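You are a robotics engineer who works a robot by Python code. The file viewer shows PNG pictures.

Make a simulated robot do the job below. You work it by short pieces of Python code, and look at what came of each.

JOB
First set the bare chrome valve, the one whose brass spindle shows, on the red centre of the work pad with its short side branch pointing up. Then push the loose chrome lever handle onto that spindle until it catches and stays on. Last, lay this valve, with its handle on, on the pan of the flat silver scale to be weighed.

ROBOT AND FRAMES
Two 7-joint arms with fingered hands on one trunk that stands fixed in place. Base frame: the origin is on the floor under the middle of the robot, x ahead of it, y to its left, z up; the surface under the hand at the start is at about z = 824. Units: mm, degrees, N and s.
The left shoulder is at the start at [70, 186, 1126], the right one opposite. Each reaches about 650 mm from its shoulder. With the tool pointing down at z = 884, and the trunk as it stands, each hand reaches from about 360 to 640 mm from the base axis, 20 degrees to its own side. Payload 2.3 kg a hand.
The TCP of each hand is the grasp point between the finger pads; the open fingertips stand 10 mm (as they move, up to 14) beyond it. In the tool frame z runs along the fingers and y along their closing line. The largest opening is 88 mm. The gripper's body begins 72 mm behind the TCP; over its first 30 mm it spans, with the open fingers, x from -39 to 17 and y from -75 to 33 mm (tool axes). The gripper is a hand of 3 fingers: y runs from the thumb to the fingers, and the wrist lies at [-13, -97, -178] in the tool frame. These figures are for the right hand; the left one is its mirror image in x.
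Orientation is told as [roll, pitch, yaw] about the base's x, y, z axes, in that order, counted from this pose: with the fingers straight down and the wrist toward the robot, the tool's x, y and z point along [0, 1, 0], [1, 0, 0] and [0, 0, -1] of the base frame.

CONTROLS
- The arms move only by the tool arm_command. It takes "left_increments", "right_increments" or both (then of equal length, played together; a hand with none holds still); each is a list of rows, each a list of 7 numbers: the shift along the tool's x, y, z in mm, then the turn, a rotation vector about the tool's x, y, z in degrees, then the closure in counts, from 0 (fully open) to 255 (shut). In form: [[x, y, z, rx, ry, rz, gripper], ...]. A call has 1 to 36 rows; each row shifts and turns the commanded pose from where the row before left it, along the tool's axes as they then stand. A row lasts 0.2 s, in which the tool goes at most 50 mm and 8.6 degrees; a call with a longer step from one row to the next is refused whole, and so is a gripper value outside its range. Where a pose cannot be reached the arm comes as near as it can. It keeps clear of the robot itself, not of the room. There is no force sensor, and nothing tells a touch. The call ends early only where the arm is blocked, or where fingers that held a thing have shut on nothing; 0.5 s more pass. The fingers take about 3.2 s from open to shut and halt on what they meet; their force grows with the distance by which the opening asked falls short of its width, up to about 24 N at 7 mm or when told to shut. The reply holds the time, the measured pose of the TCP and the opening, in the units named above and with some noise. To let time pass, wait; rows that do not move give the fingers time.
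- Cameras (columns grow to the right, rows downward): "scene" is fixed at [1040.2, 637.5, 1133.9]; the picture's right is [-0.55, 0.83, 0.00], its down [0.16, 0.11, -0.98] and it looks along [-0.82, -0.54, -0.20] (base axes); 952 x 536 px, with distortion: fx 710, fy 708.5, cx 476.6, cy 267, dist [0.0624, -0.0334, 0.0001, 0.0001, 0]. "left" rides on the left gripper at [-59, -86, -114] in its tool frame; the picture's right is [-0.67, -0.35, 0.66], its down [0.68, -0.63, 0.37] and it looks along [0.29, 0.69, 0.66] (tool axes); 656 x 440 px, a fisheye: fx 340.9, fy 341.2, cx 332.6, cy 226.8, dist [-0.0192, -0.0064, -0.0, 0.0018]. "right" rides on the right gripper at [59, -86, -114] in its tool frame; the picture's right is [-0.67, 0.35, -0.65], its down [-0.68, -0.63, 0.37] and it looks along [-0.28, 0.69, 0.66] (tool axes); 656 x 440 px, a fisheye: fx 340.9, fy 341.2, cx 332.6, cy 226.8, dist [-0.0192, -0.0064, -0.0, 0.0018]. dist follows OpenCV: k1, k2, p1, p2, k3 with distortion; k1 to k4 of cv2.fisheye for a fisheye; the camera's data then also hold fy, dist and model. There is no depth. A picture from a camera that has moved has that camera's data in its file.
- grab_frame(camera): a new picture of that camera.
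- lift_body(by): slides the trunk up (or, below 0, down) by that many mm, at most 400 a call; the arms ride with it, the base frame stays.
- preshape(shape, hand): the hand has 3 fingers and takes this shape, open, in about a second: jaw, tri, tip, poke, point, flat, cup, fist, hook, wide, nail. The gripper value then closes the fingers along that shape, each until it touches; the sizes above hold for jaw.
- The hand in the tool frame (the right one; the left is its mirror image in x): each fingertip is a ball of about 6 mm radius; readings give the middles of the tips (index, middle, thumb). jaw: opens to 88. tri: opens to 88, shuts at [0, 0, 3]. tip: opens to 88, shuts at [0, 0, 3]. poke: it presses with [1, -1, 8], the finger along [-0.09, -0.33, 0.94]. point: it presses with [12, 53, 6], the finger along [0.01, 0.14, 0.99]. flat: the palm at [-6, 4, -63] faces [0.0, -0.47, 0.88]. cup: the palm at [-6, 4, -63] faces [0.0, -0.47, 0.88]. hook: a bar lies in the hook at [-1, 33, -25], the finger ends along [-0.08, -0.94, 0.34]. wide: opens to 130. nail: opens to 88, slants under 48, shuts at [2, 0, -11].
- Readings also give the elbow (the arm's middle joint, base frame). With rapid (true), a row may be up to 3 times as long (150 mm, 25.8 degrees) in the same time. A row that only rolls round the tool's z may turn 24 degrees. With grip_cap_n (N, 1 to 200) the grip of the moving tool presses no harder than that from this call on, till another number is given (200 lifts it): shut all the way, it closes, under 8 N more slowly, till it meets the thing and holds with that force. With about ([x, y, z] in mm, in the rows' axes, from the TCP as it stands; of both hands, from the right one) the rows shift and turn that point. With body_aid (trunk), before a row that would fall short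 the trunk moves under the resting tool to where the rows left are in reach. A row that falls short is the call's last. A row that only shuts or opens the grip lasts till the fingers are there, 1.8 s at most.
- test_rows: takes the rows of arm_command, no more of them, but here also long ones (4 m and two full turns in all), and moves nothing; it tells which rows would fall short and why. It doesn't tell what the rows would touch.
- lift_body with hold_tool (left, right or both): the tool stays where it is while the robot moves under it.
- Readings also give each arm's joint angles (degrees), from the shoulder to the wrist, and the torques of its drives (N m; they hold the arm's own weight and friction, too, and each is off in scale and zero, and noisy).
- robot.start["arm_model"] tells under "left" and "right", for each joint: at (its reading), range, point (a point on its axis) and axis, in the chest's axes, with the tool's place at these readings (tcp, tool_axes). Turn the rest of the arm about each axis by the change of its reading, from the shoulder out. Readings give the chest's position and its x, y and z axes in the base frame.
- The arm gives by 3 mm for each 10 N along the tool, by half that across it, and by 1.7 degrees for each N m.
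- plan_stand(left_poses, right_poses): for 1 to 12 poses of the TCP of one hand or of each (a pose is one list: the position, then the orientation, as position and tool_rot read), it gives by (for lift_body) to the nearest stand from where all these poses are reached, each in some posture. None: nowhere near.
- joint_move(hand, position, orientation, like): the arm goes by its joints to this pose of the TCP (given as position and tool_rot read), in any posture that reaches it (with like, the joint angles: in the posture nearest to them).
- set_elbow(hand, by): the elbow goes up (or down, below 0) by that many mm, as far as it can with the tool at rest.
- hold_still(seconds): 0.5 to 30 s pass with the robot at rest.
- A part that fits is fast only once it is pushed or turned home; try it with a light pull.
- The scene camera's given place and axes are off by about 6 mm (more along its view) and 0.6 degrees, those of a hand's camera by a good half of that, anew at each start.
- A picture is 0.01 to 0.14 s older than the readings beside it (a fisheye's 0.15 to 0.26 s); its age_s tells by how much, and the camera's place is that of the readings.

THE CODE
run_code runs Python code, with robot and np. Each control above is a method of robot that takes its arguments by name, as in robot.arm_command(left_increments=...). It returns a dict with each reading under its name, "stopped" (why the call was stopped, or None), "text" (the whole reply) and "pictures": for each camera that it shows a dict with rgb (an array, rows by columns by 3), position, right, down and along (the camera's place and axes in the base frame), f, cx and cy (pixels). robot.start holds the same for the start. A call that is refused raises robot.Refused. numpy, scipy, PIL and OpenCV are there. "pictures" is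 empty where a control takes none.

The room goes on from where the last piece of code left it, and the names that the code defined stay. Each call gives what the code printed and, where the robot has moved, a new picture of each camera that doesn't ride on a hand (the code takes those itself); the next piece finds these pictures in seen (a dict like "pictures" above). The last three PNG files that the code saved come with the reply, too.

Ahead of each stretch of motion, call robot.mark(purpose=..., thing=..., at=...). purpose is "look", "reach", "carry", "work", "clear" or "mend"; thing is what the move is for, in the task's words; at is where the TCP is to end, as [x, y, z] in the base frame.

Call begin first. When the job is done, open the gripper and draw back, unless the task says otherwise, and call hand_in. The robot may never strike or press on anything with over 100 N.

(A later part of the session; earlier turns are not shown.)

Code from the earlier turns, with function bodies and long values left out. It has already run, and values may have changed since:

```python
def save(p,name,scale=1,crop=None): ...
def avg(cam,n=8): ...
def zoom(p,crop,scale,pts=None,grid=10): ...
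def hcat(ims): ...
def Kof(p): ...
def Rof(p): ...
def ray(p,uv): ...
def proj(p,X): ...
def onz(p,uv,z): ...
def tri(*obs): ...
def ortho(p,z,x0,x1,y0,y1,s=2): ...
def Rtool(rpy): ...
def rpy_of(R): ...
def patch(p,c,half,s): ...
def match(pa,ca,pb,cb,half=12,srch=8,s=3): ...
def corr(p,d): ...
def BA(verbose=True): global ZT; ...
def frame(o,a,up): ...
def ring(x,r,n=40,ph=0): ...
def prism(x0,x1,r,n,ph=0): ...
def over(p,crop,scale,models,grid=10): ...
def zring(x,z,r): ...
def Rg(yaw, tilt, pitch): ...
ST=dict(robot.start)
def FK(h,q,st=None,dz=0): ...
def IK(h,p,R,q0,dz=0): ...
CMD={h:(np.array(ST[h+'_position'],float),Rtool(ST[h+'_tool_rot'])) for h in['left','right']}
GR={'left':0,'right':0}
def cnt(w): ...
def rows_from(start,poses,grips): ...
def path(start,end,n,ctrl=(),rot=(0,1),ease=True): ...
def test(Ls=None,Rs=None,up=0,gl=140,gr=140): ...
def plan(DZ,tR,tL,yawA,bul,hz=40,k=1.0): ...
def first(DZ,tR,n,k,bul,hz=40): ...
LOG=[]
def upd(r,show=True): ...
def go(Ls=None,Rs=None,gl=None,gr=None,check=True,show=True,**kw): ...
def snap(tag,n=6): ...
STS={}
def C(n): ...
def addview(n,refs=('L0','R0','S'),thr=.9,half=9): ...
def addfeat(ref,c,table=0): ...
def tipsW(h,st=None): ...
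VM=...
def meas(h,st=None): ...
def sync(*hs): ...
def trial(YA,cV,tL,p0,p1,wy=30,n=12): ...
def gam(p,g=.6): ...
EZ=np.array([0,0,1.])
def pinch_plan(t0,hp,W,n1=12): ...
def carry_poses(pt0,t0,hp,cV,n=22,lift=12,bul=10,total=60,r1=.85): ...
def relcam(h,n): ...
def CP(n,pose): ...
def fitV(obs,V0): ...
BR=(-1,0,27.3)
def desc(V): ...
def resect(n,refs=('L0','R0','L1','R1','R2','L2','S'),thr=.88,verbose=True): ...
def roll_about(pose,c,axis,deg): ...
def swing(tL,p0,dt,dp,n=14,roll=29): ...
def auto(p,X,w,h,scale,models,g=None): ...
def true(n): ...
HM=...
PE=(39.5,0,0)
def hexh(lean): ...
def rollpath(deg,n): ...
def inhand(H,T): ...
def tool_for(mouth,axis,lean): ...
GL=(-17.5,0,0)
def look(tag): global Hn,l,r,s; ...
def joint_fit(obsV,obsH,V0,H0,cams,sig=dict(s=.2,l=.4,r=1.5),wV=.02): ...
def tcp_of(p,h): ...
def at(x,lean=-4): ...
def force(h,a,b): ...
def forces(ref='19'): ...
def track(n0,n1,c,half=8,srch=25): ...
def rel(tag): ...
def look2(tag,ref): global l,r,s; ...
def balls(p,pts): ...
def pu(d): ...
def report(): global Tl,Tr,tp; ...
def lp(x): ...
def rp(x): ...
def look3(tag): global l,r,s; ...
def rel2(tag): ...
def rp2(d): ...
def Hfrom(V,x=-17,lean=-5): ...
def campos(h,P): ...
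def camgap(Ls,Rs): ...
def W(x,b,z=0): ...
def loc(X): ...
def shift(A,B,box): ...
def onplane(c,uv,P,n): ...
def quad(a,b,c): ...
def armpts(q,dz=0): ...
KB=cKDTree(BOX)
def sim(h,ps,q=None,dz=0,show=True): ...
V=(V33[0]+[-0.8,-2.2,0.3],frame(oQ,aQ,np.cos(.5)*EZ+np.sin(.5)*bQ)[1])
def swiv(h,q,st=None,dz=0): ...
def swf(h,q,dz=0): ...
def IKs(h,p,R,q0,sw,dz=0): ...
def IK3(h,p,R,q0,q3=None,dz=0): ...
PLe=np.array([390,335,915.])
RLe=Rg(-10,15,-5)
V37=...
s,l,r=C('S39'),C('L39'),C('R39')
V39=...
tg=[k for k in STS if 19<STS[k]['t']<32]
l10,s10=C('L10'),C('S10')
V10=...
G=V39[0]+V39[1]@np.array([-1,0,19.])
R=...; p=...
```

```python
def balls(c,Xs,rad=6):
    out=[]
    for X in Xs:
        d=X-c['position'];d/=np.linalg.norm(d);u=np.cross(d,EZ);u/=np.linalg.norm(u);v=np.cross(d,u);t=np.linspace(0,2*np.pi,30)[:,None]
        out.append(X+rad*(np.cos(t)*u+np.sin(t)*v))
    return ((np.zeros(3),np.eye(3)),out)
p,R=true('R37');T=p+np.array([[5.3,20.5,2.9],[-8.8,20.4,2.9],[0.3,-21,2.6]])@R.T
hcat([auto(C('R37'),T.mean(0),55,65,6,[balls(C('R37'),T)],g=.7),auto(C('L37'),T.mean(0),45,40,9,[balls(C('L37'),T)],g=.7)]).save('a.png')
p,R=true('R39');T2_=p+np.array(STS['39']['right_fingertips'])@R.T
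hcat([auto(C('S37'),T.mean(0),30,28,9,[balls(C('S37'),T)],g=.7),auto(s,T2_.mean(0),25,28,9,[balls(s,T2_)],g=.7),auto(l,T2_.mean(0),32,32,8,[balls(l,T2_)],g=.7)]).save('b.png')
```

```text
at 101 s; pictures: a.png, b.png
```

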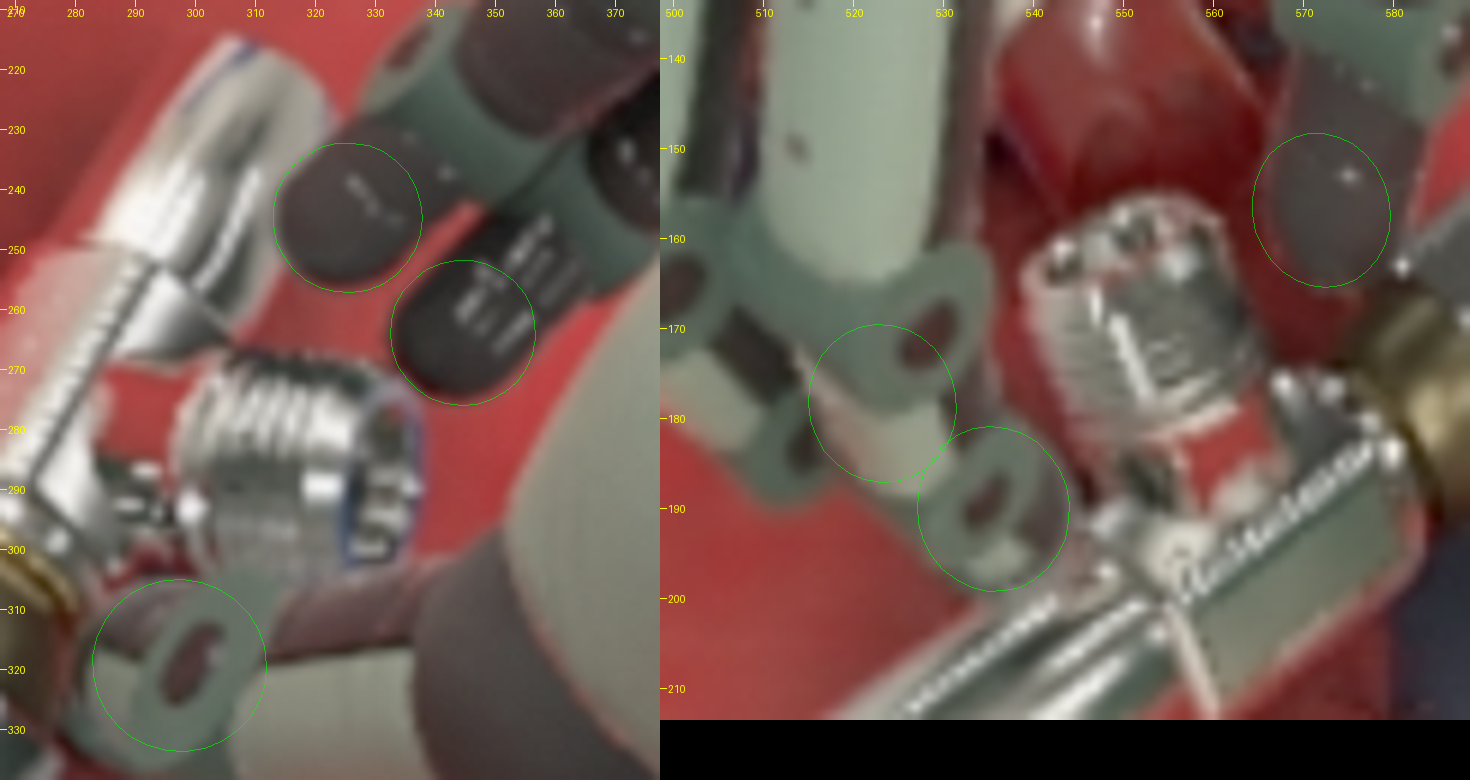

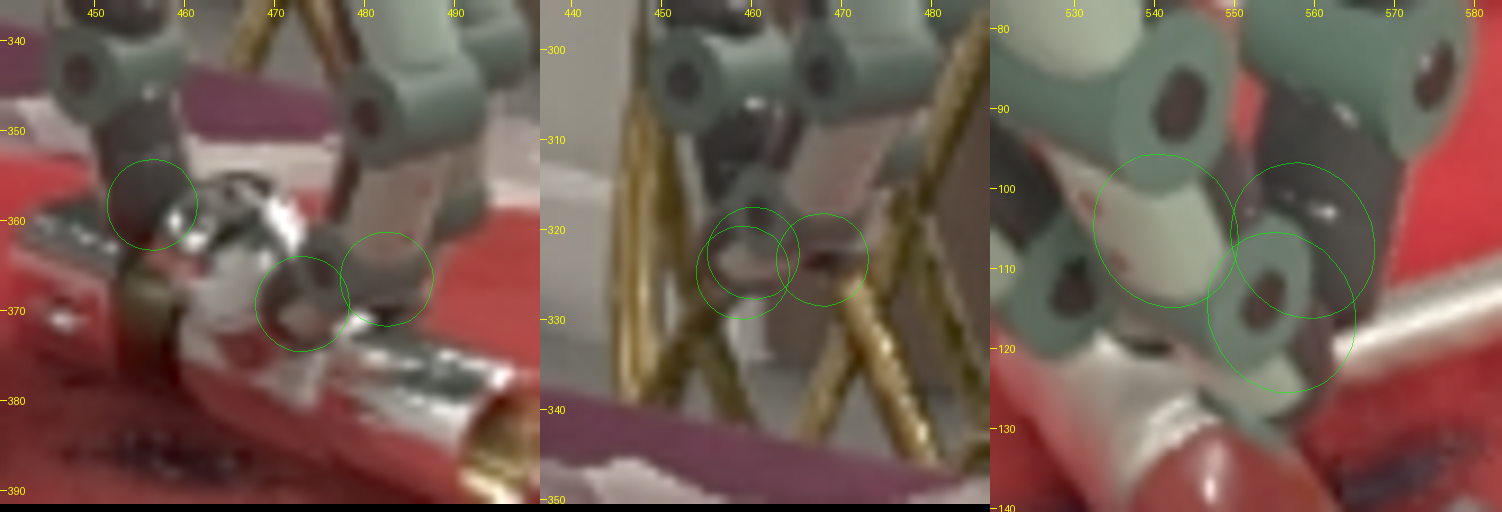

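```python
print(FK('right',STS['39']['right_joint angles'],STS['39'])[0]-FK('right',STS['38']['right_joint angles'],STS['38'])[0]+true('R38')[0])
V39=frame([393.2,180.5,837.5],[np.cos(np.radians(80.4)),np.sin(np.radians(80.4)),-.01],V39[1][:,2])
G=V39[0]+V39[1]@np.array([-1.5,-.4,19.])
Rp=Rg(80,18,0);Pp=G-Rp@np.array([0,0,3])
robot.mark(purpose='mend',thing='valve with its handle on: pinch the side branch again after it slipped',at=Pp.round(1).tolist())
upd(robot.preshape(shape='tip',hand='right'));GR['right']=0
CMD['right']=(np.array([389.5,172.7,906.8]),Rg(75,0,0));CMD['left']=(PLe,RLe)
Rs=path(CMD['right'],(Pp+[0,0,2.5],Rp),11,ctrl=[Pp+[0,0,40]],rot=(0,.75))
go(None,Rs+[Rs[-1]],gr=cnt(30))
snap('40',3);resect('R40');resect('L40');s,l,r=C('S40'),C('L40'),C('R40')
p,R=true('R40');print(p-CMD['right'][0]);T=(p+np.array(ST['right_fingertips'])@R.T)[[0,2]]
auto(r,G,80,70,7,[(V39,VM),balls(r,T)],g=.7).save('a.png')
hcat([auto(l,V39[0],55,55,7,[(V39,VM),balls(l,T)],g=.7),auto(s,V39[0],40,40,9,[(V39,VM),balls(s,T)],g=.7)]).save('b.png')
for nm,c in (('l',l),('r',r),('s',s)):print(nm,[proj(c,V39[0]+V39[1]@np.array(X,float))[0].round(1).tolist() for X in (BR,PE,GL)])
print((T-V39[0])@V39[1])
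```

```text
[389.58 172.58 908.26]
t 101.5 stopped None chest [4.9, 3.4, 1071.3]
left [390.7, 334.8, 914.8] [-15.0, -4.5, -9.7] w 26.5 err [-0.1  0.1 -0.1] [0. 0. 0.] 
   q [56.4, 95.2, 122.4, 102.9, -70.1, -47.1, -3.8] tq [2.98, 2.91, 3.17, 0.02, 0.19, 0.29, 0.0] 
   tips [[-5.9, 19.3, 4.8], [8.7, 19.6, 3.0], [0.1, -19.7, 2.9]]
right [387.8, 172.0, 908.2] [0.4, -0.1, 74.9] w 82.2 err [-0.2  0.3 -0.3] [0. 0. 0.] 
   q [90.1, -9.4, 94.4, 64.7, -91.1, -56.6, -1.0] tq [6.13, -0.28, 2.68, 0.05, 0.05, 0.31, 0.04] 
   tips [[0.6, 48.5, 1.8], [-7.1, -4.0, -37.6], [0.5, -48.5, 2.1]]
t 104.2 stopped None chest [4.9, 3.5, 1071.3]
left [390.8, 334.7, 914.8] [-15.0, -4.5, -9.7] w 26.5 err [ 0.8 -0.3 -0.2] [0.09 0.49 0.3 ] 
   q [56.4, 95.2, 122.4, 102.9, -70.1, -47.1, -3.8] tq [3.01, 3.27, 3.13, 0.07, 0.22, 0.3, -0.02] 
   tips [[-5.9, 19.3, 4.8], [8.7, 19.6, 3.0], [0.1, -19.7, 2.9]]
right [402.5, 176.1, 860.1] [-17.8, -0.3, 80.0] w 29.9 err [ 0.03 -1.48  1.43] [0.33 0.14 0.  ] 
   q [89.6, -10.7, 80.8, 72.4, -110.7, -45.2, 8.1] tq [6.08, -0.73, 2.73, -0.08, -0.11, 0.27, 0.05] 
   tips [[-0.9, 20.7, 5.2], [-6.9, -2.6, -38.6], [-0.6, -21.9, 2.4]]
{"right joints allow a turn about the tool's z of": [60.0, -30.0]}
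R40 13 [ 0.83 -1.01 -1.07 -0.08  0.03  0.02] rms px 0.42507846365789176
L40 18 [-0.81 -0.59  0.07 -0.06 -0.04 -0.04] rms px 0.44331883888803975
[ 0.32 -0.45  2.73]
l [[535.5, 153.0], [513.5, 217.6], [565.2, 173.4]]
r [[324.7, 287.0], [304.0, 215.2], [254.3, 294.3]]
s [[457.0, 361.9], [491.2, 386.6], [455.9, 373.9]]
[[ 18.77  -0.19  23.28]
 [-23.85   2.17  24.06]]
at 104 s; pictures: scene, a.png, b.png
```

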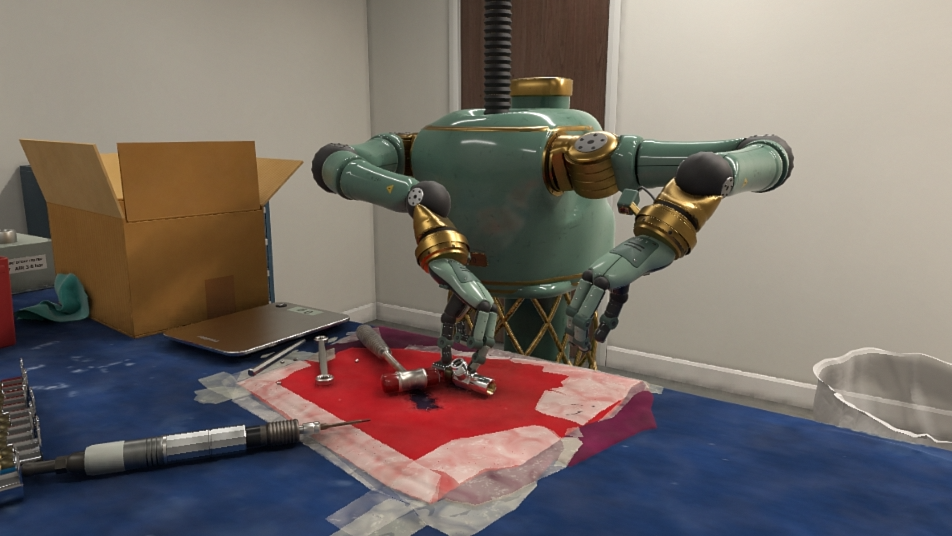

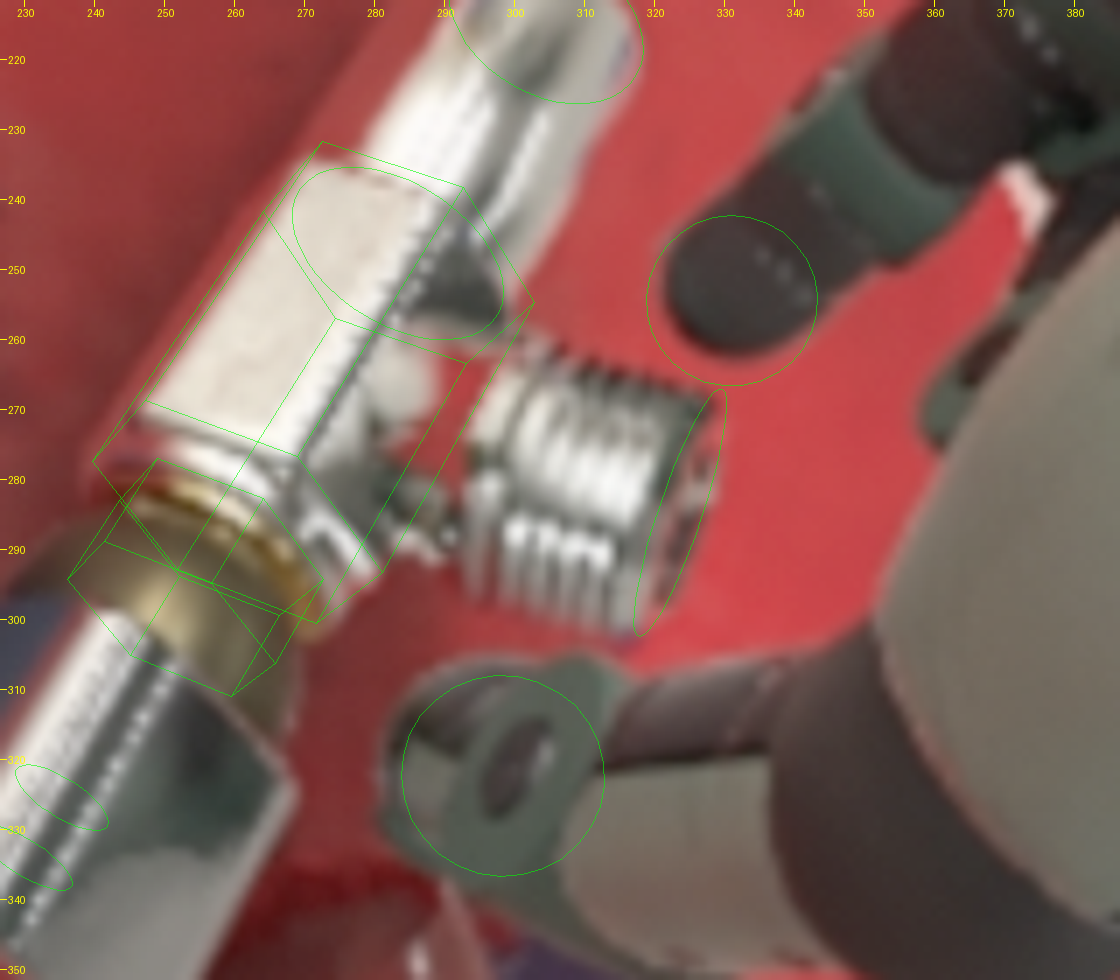

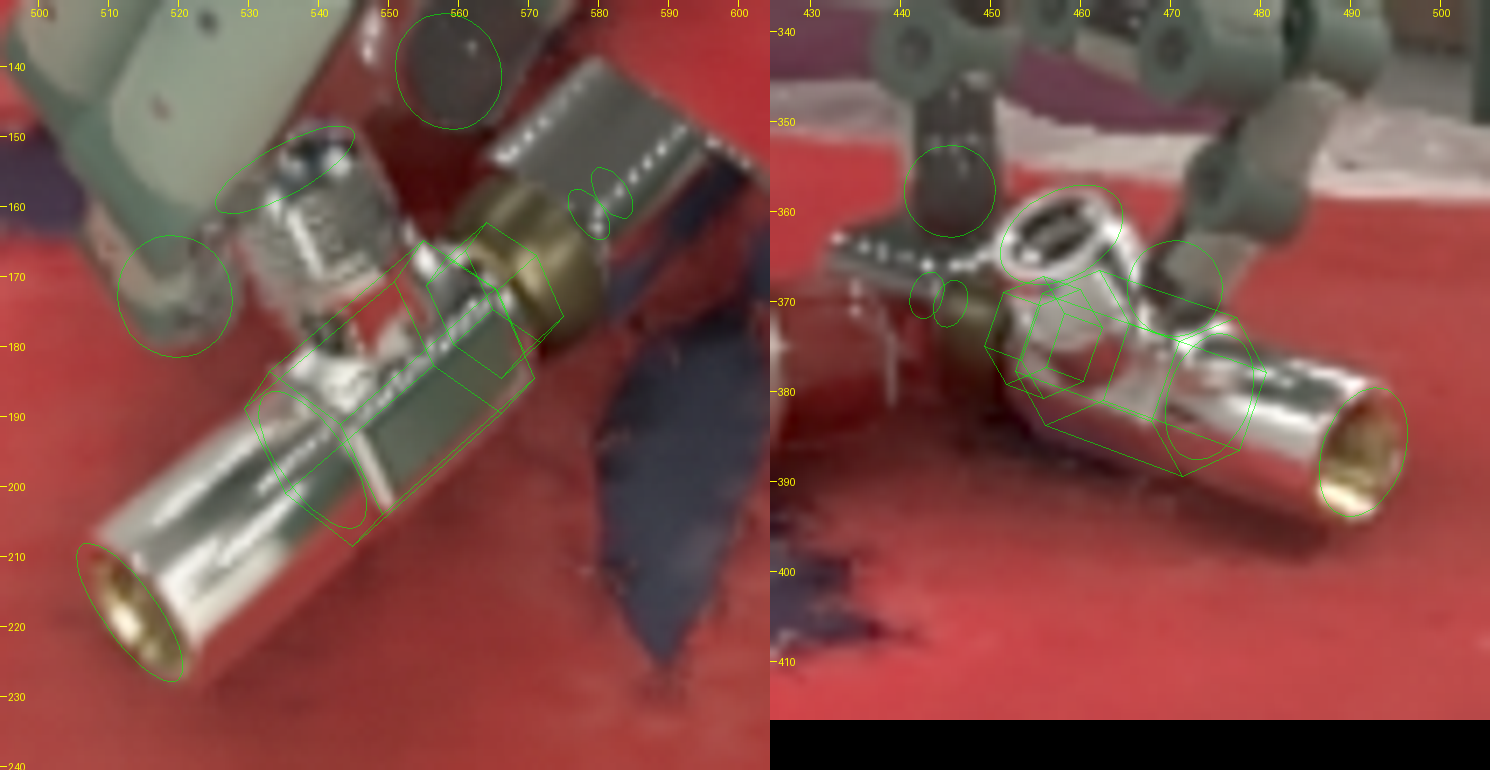

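```python
V40=fitV([(r,BR,(323.5,285.7)),(l,BR,(535.7,153.5)),(s,BR,(457,362.5)),(l,PE,(514,217.5)),(s,PE,(490.8,387.3)),(r,PE,(303,215.5)),(r,GL,(255,295)),(l,GL,(565.5,173.5))],V39);desc(V40)
Ti,e1=tri((r,(331.5,251.5)),(l,(519.5,171.5)),(s,(471.5,368.3)));Tt,e2=tri((r,(297,321.5)),(l,(559.3,140.5)),(s,(445.5,357.8)));print(e1,e2)
print('tri',(np.array([Ti,Tt])-V40[0])@V40[1],'tool',(np.array([Ti,Tt])-p)@R)
print('read',(T-V40[0])@V40[1],'nominal',(p+3*R[:,2]-V40[0])@V40[1])
```

```text
res [ 0.8  0.5  0.1 -0.1  0.3 -0.6 -0.3  0.7  0.3 -0.1 -0.2  0.1 -0.9 -0.1 -0.5 -0.1]
o [393.36 180.35 837.08] heading 80.6 elev -1.0 lean 31.2
[[0.6, 1.0], [0.1, 1.5], [-0.2, -0.5]] [[0.3, 0.8], [0.0, 0.4], [0.1, -0.1]]
tri [[ 19.2    0.73  24.01]
 [-24.28   2.3   23.81]] tool [[ -0.41  21.23   4.19]
 [ -0.11 -22.23   2.35]]
read [[ 18.68  -0.35  23.7 ]
 [-23.95   1.94  24.16]] nominal [-2.04  1.89 23.91]
at 104 s; pictures: none, as the robot has not moved
```

```python
d=V40[1]@np.array([1.1,-1.7,-4.6]);print(d)
Pg=CMD['right'][0]+d
Rs=path(CMD['right'],(Pg,Rp),2)
go(None,Rs+[Rs[-1]]*6,gr=[GR['right']]*2+[255]*6)
snap('41',3);resect('R41');resect('L41');s,l,r=C('S41'),C('L41'),C('R41')
p,R=true('R41');print(p-CMD['right'][0]);T=(p+np.array(ST['right_fingertips'])@R.T)[[0,2]]
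auto(r,G,80,70,7,[(V40,VM),balls(r,T)],g=.7).save('a.png')
hcat([auto(l,V39[0],55,55,7,[(V40,VM),balls(l,T)],g=.7),auto(s,V39[0],40,40,9,[(V40,VM),balls(s,T)],g=.7)]).save('b.png')
print((T-V40[0])@V40[1])
```

```text
[-0.75  1.15 -4.84]
t 106.9 stopped None chest [4.9, 3.5, 1071.0]
left [390.7, 334.8, 914.8] [-15.0, -4.5, -9.7] w 26.5 err [ 0.7 -0.2 -0.2] [0.09 0.49 0.3 ] 
   q [56.4, 95.2, 122.4, 102.9, -70.1, -47.2, -3.8] tq [3.0, 2.92, 3.17, 0.08, 0.2, 0.29, 0.0] 
   tips [[-5.9, 19.3, 4.8], [8.7, 19.6, 3.0], [0.1, -19.7, 2.9]]
right [400.1, 178.2, 856.5] [-17.8, -0.3, 80.0] w 12.3 err [-1.62 -0.53  2.66] [0.33 0.14 0.  ] 
   q [87.9, -11.1, 81.7, 71.9, -112.5, -45.8, 7.9] tq [5.71, -0.56, 2.6, 0.06, -0.04, 0.22, 0.03] 
   tips [[1.1, 9.1, 3.9], [-7.3, -2.9, -47.7], [0.1, -14.8, 2.0]]
{"right joints allow a turn about the tool's z of": [60.0, -30.0]}
R41 14 [ 0.75 -0.43 -0.35 -0.12  0.09 -0.02] rms px 0.42543294558487355
L41 19 [-0.72 -0.58  0.16 -0.06 -0.03 -0.03] rms px 0.41855899375311717
[0.21 0.05 1.98]
[[  8.7    0.02  17.4 ]
 [-15.25   0.77  18.74]]
at 107 s; pictures: scene, a.png, b.png
```

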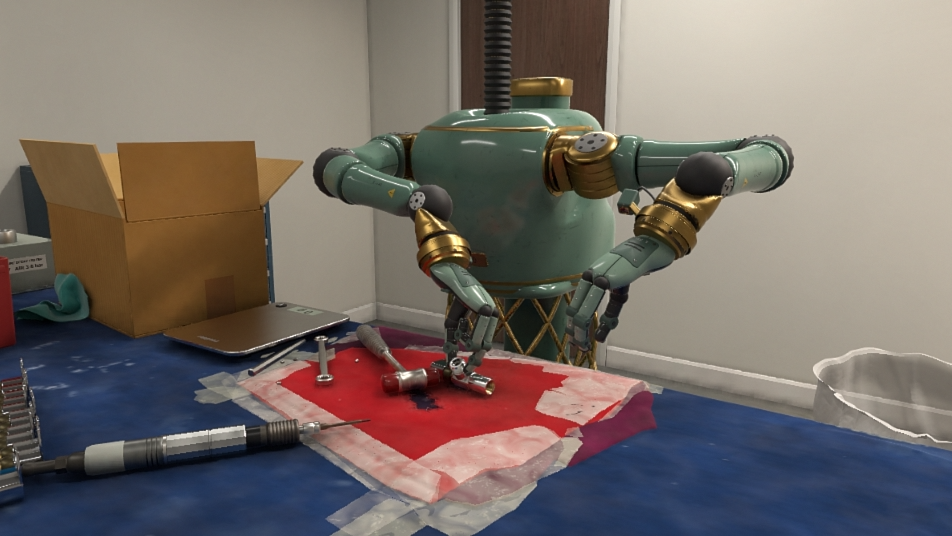

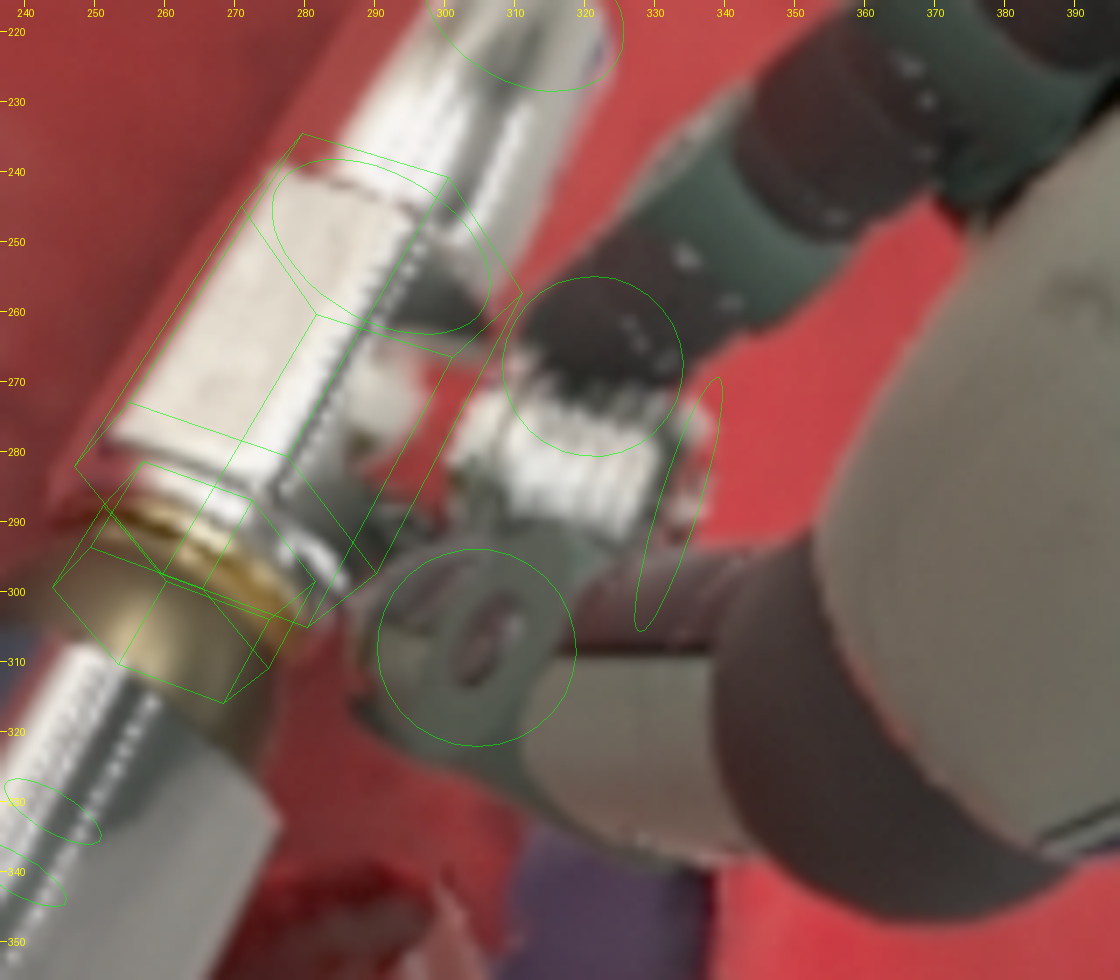

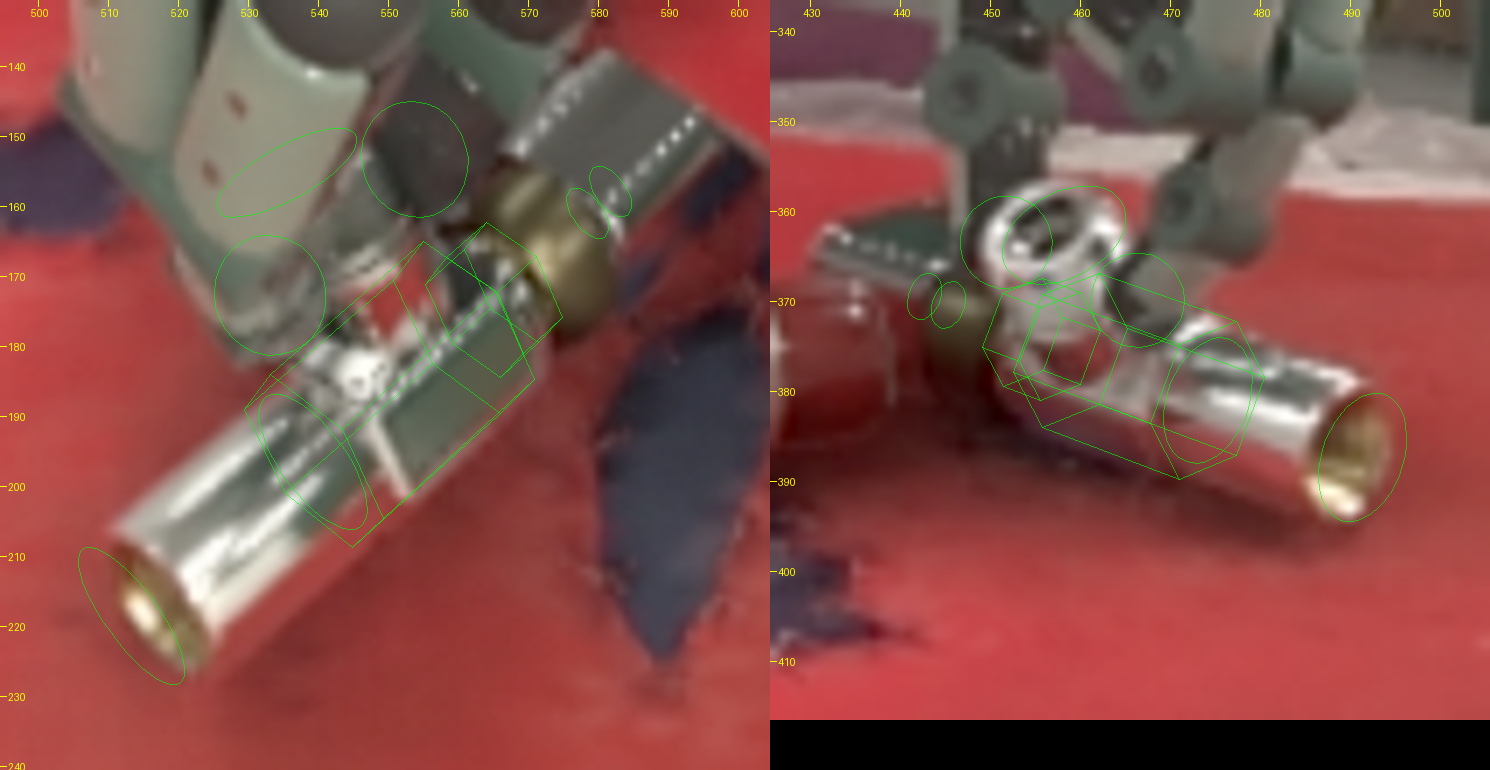

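```python
robot.mark(purpose='carry',thing='valve with its handle on, to the pan of the scale',at=[395,-195,868])
Rs=path(CMD['right'],(Pg+[0,0,14],Rp),4)
go(None,Rs+[Rs[-1]]*2)
snap('42',3);resect('R42');resect('L42');s,l,r=C('S42'),C('L42'),C('R42')
hcat([zoom(gam(C('R'+t)),(150,180,400,400),3.1) for t in('41','42')]).save('a.png')
hcat([auto(l,V40[0]+[0,0,14],80,60,5,[],g=.7),auto(s,V40[0]+[0,0,14],50,45,7,[],g=.7)]).save('b.png')
for bx in((300,268,340,292),(265,235,305,270),(235,285,280,325)):print(shift(C('R41'),C('R42'),bx))
```

```text
t 108.3 stopped None chest [5.1, 3.6, 1071.0]
left [390.8, 334.8, 914.8] [-15.0, -4.5, -9.7] w 26.5 err [ 0.8 -0.2 -0.2] [0.09 0.49 0.3 ] 
   q [56.4, 95.2, 122.4, 102.9, -70.1, -47.1, -3.7] tq [3.03, 3.02, 3.17, 0.18, 0.18, 0.29, 0.02] 
   tips [[-5.9, 19.3, 4.8], [8.7, 19.6, 3.0], [0.1, -19.7, 2.9]]
right [401.1, 178.2, 869.2] [-17.8, -0.3, 80.0] w 12.6 err [-0.62 -0.53  1.36] [0.33 0.14 0.  ] 
   q [90.0, -10.7, 82.7, 72.8, -110.5, -47.1, 7.5] tq [6.5, 0.06, 3.16, -0.01, -0.19, 0.38, 0.06] 
   tips [[1.1, 9.1, 3.9], [-6.6, -2.1, -49.3], [1.6, -15.5, 2.0]]
{"right joints allow a turn about the tool's z of": [50.0, -30.0]}
R42 14 [ 0.91 -1.24 -0.55 -0.13  0.04  0.07] rms px 0.36327753275844765
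L42 18 [-0.61 -0.54  0.05 -0.08 -0.1  -0.06] rms px 0.43777204340077946
(array([-1.75, -0.38]), 0.92)
(array([-1. ,  0.5]), 0.98)
(array([-1.5 , -0.25]), 0.9)
at 108 s; pictures: scene, a.png, b.png
```

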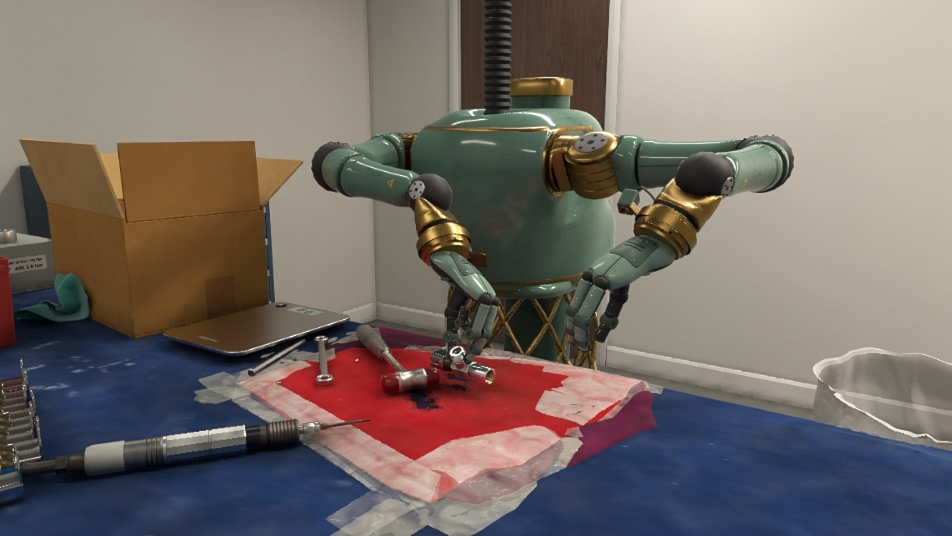

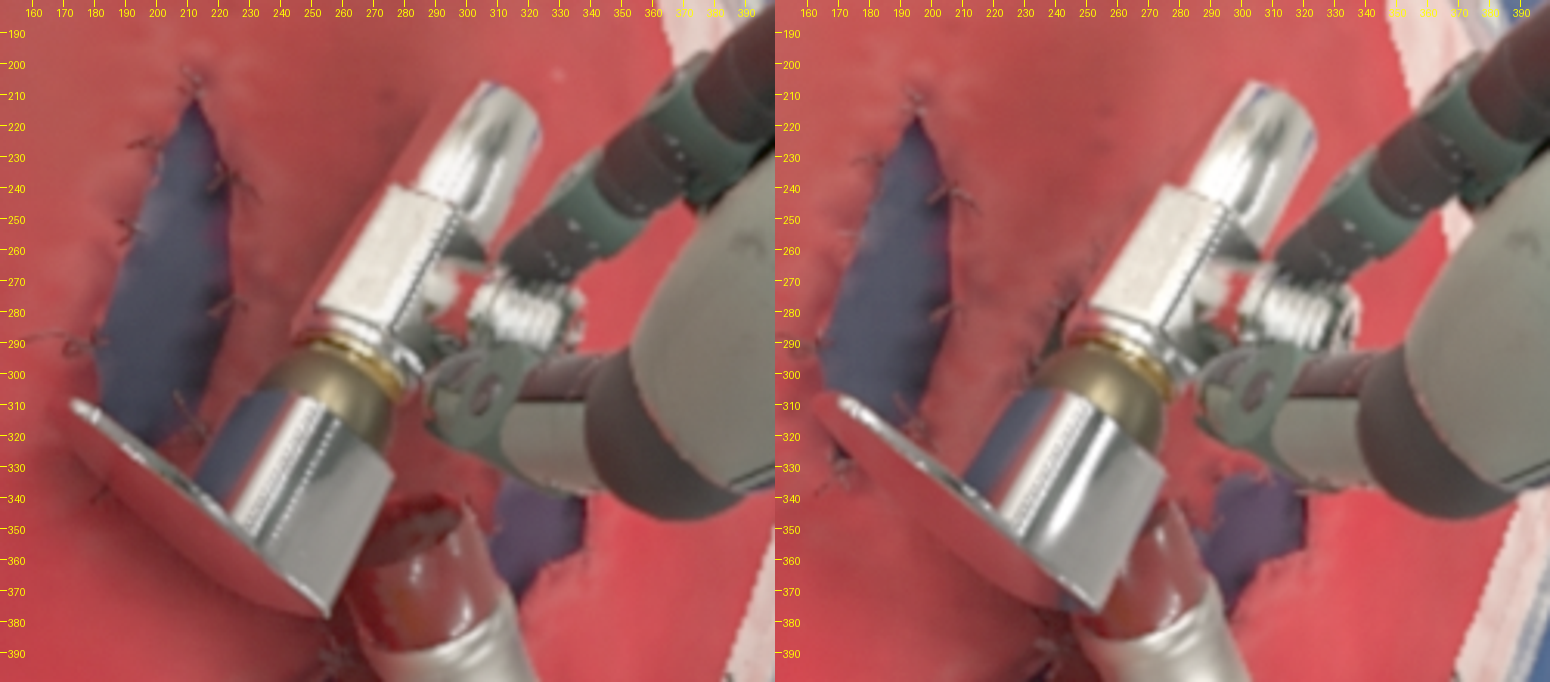

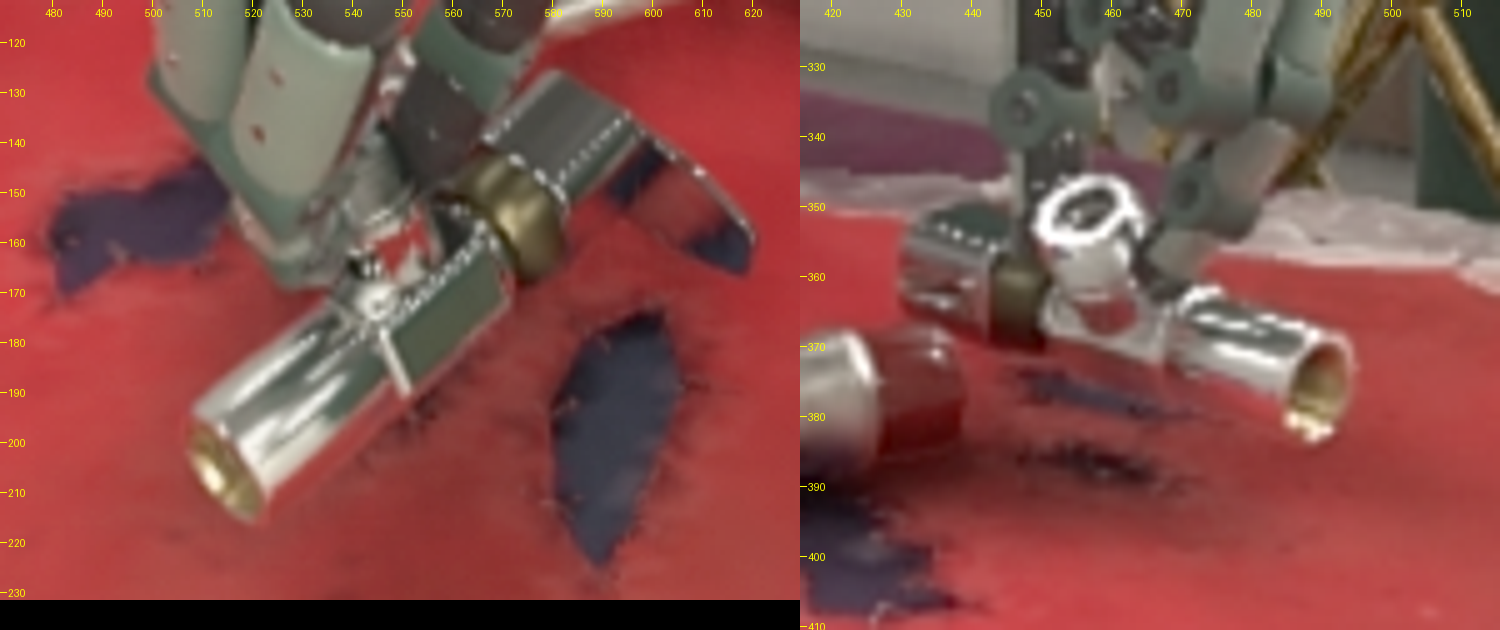

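```python
Pa=Pg+[0,-8,58]
go(None,path(CMD['right'],(Pa,Rp),5),show=False)
Re=Rg(-8,18,0);Pb=np.array([397,-200,905.])
qa=np.array(ST['right_joint angles']);qb=IK3('right',Pb,Re,[140,24,30,129,-115,-57,97],28)
us=np.linspace(0,1,11)
print(qa,qb.round(0),ST['right_width'],rpy_of(Re))
for u in us:
    q=qa+(qb-qa)*u;f=FK('right',q);print(f[0].round(0),round(np.degrees(np.arccos(min(1,(f[1]@Rp.T@EZ)[2])))),KB.query(armpts(q))[0].min().round(),f[2][3].round(0))
print(KB.query(armpts(IK3('right',Pb-[0,0,38],Re,qb)))[0].min(),np.abs(Rtool(rpy_of(Re))-Re).max())
snap('43',2)
for bx in((300,268,340,292),(265,235,305,270),(235,285,280,325)):print(shift(C('R42'),C('R43'),bx))
```

```text
[  95.4   -8.    88.    76.2 -105.5  -52.4    5.6] [ 142.   24.   28.  126. -110.  -56.   98.] 12.6 [-18.   0.  -8.]
[396. 168. 916.] 0 138.0 [ 292. -129. 1091.]
[405. 139. 909.] 3 133.0 [ 293. -142. 1107.]
[414. 106. 904.] 5 129.0 [ 292. -155. 1123.]
[422.  69. 900.] 7 126.0 [ 289. -168. 1140.]
[429.  30. 897.] 8 123.0 [ 284. -182. 1155.]
[434. -10. 897.] 9 120.0 [ 277. -196. 1170.]
[435. -51. 898.] 9 119.0 [ 268. -210. 1185.]
[432. -92. 900.] 8 118.0 [ 257. -224. 1198.]
[ 425. -131.  902.] 6 118.0 [ 245. -238. 1209.]
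[ 413. -167.  904.] 3 119.0 [ 232. -252. 1219.]
[ 397. -200.  905.] 0 112.0 [ 217. -266. 1227.]
93.56922070628171 2.185751579730777e-16
(array([-0.12,  0.12]), 0.87)
(array([-0.12,  0.12]), 0.96)
(array([ 0.  , -0.12]), 0.93)
at 110 s; pictures: scene
```

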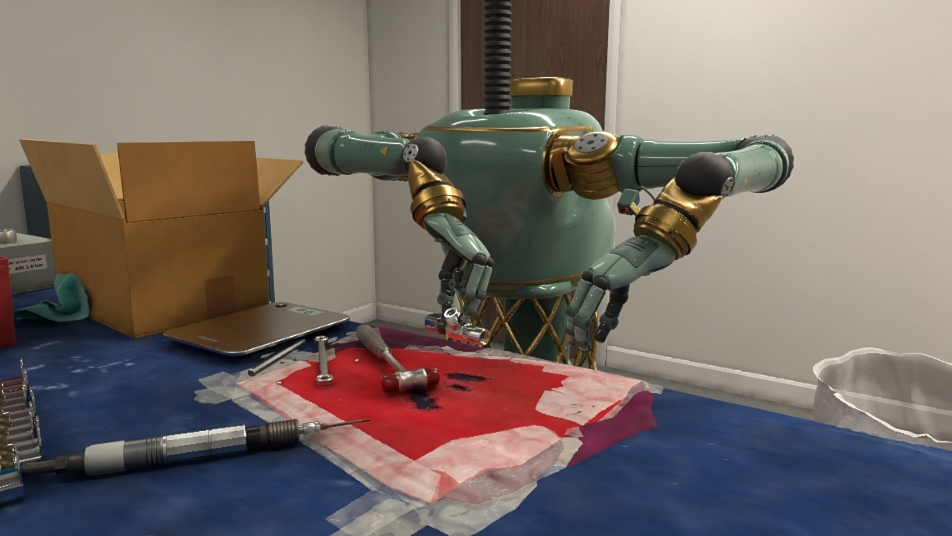

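```python
r_=robot.joint_move(hand='right',position=Pb.tolist(),orientation=[float(v) for v in rpy_of(Re)],like=[float(v) for v in qb])
CMD['right']=(Pb,Re);upd(r_)
snap('44',3);s,l,r=C('S44'),C('L44'),C('R44')
for bx in((300,268,340,292),(265,235,305,270),(235,285,280,325)):print(shift(C('R42'),C('R44'),bx))
q=np.array(ST['right_joint angles']);print(KB.query(armpts(q))[0].min(),KB.query(armpts(IK3('right',Pb-[0,0,38],Re,q)))[0].min())
save(gam(r),'a.png',2)
zoom(gam(s),(150,220,370,370),6).save('b.png')
```

```text
t 111.9 stopped None chest [3.9, 1.7, 1071.7]
left [391.1, 335.0, 913.9] [-15.1, -4.4, -9.7] w 26.5 err [ 1.1  0.  -1.1] [0.   0.61 0.29] 
   q [56.3, 95.0, 122.2, 102.2, -69.5, -47.0, -4.6] tq [2.79, 3.51, 3.18, 0.37, 0.12, 0.33, 0.05] 
   tips [[-5.9, 19.3, 4.8], [8.7, 19.6, 3.0], [0.1, -19.7, 2.9]]
right [397.3, -200.1, 906.4] [-17.9, -0.1, -7.8] w 12.5 err [ 0.3 -0.1  1.4] [ 0.09 -0.11  0.2 ] 
   q [143.6, 22.5, 26.5, 127.7, -110.3, -54.7, 100.2] tq [5.63, -1.23, 1.72, -1.66, -0.39, -0.22, 0.07] 
   tips [[0.0, 11.2, 2.4], [-6.6, -2.1, -49.3], [1.5, -13.1, 2.9]]
(array([-0.88,  0.  ]), 0.66)
(array([8.  , 2.62]), 0.29)
(array([-1.12, -6.62]), 0.27)
113.94684745988155 99.06888363084074
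at 112 s; pictures: scene, a.png, b.png
```

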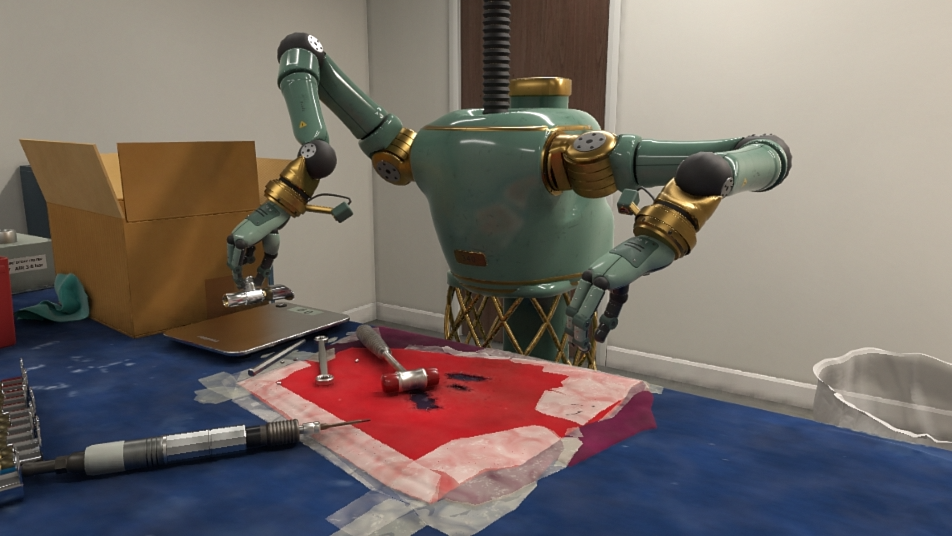

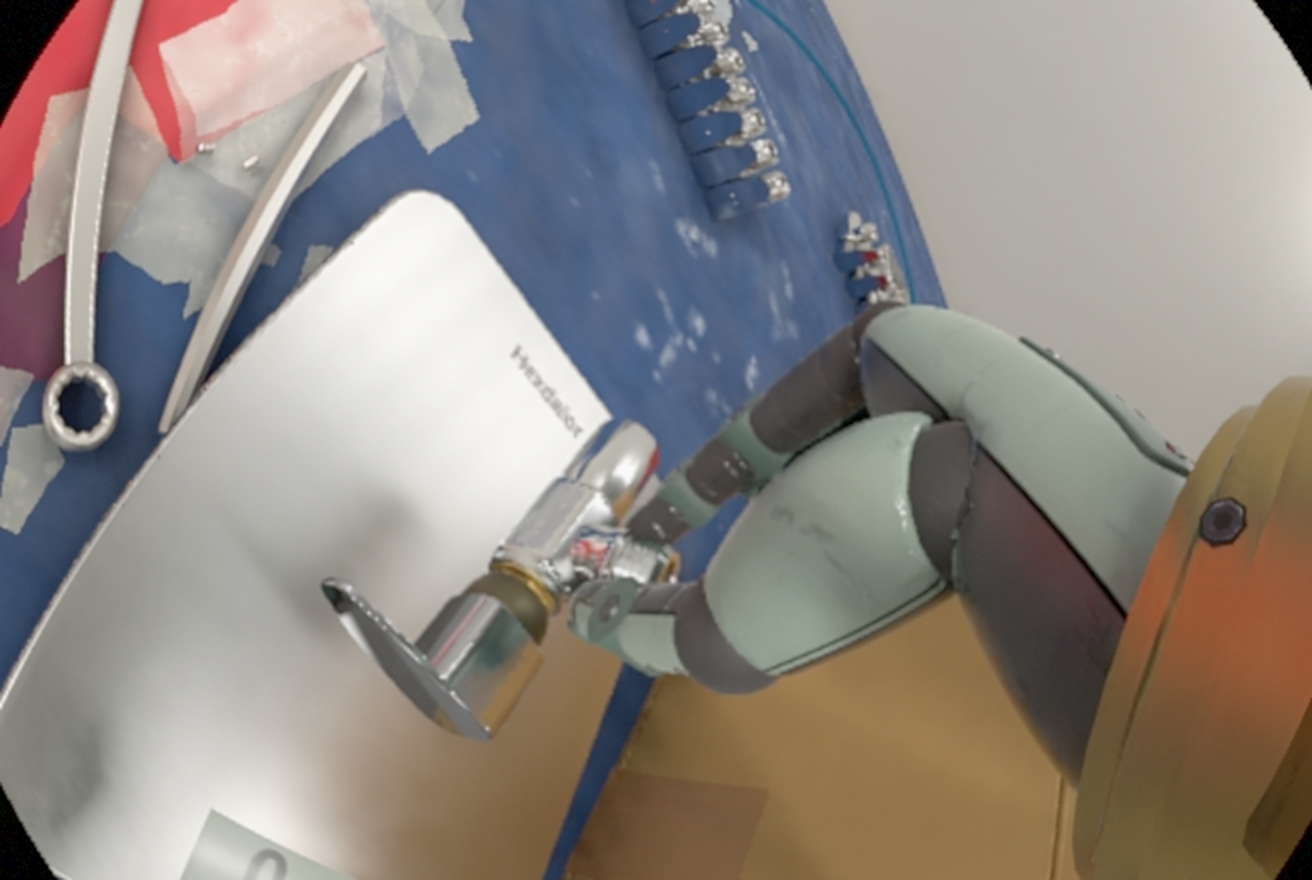

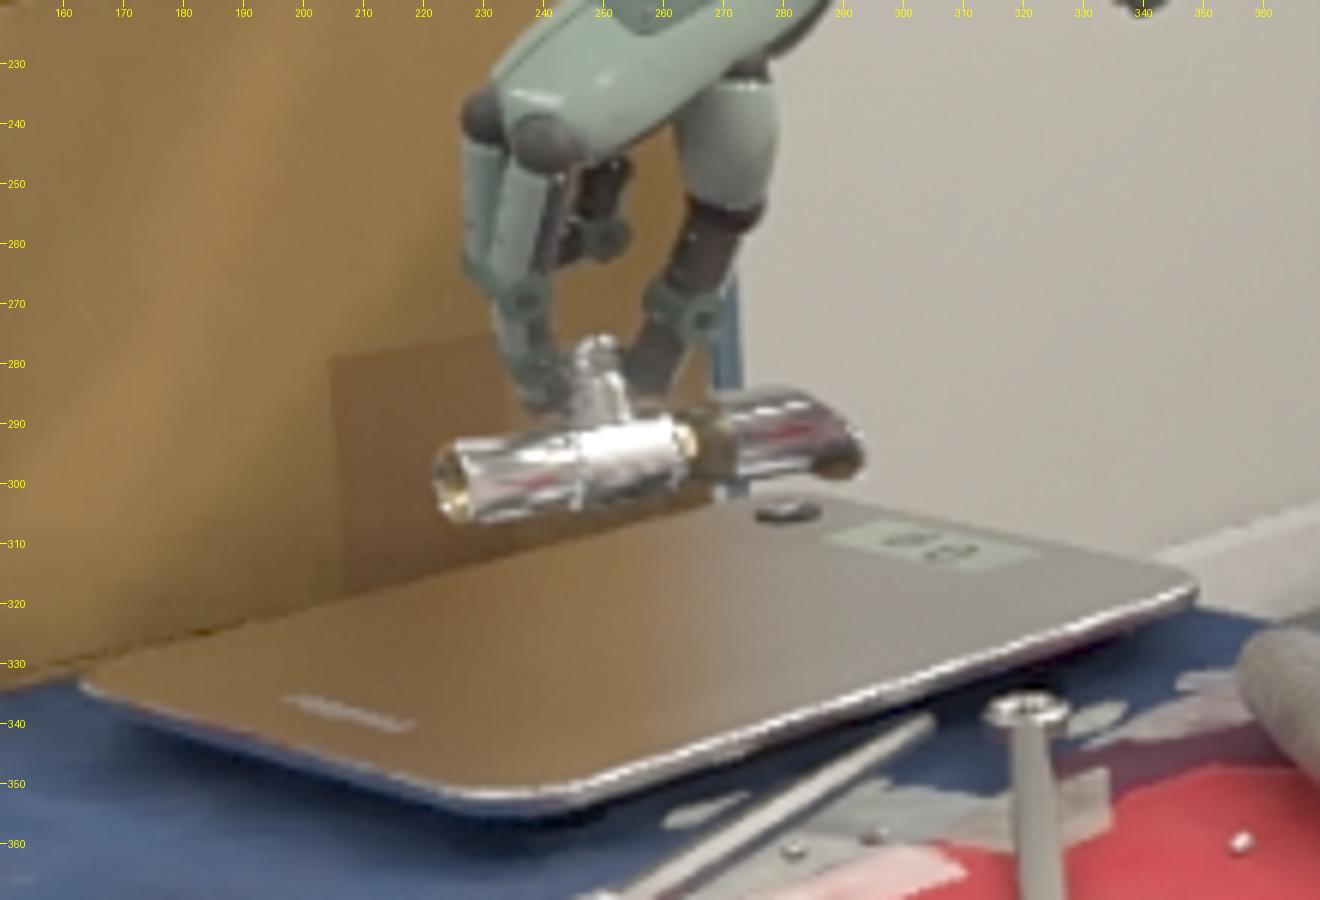

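```python
print(tri((r,(257.2,175)),(s,(218,340.6))),tri((r,(290.5,217.5)),(s,(197.3,335.8))),tri((r,(106,404.5)),(s,(312.3,314.6))))
hcat([zoom(gam(C('R'+t)),(150,180,400,400),3.1) for t in('42','44')]).save('a.png')
p1,R1=true('R41');p4,R4=true('R44');print(p1,p4)
V41=(V40[0]-1.9*V40[1][:,0],V40[1]);M=R4@R1.T;V44=(p4+M@(V41[0]-p1),M@V41[1]);desc(V44)
H44=Hfrom(V44,-17.3,3)
hcat([auto(r,V44[0],120,110,3.6,[(V44,VM),(H44,HM)],g=.7),auto(s,V44[0],42,35,8,[(V44,VM),(H44,HM)],g=.7)]).save('b.png')
for nm,c in (('r',r),('s',s)):print(nm,[proj(c,V44[0]+V44[1]@np.array(X,float))[0].round(1).tolist() for X in (BR,PE,GL)])
```

```text
(array([ 468.24, -177.7 ,  839.11]), [[-0.3, 0.0], [-0.1, -0.1]]) (array([ 469.78, -219.55,  838.44]), [[0.9, -0.0], [0.3, 0.3]]) (array([ 306.04, -168.59,  839.7 ]), [[0.8, -0.2], [0.3, 0.0]])
[401.93 178.78 855.81] [ 397.11 -199.73  904.15]
o [ 396.36 -190.88  885.45] heading -7.1 elev -1.3 lean 31.1
r [[333.2, 293.1], [309.5, 219.5], [260.7, 302.4]]
s [[246.9, 278.2], [227.7, 301.3], [263.8, 293.1]]
at 112 s; pictures: a.png, b.png
```

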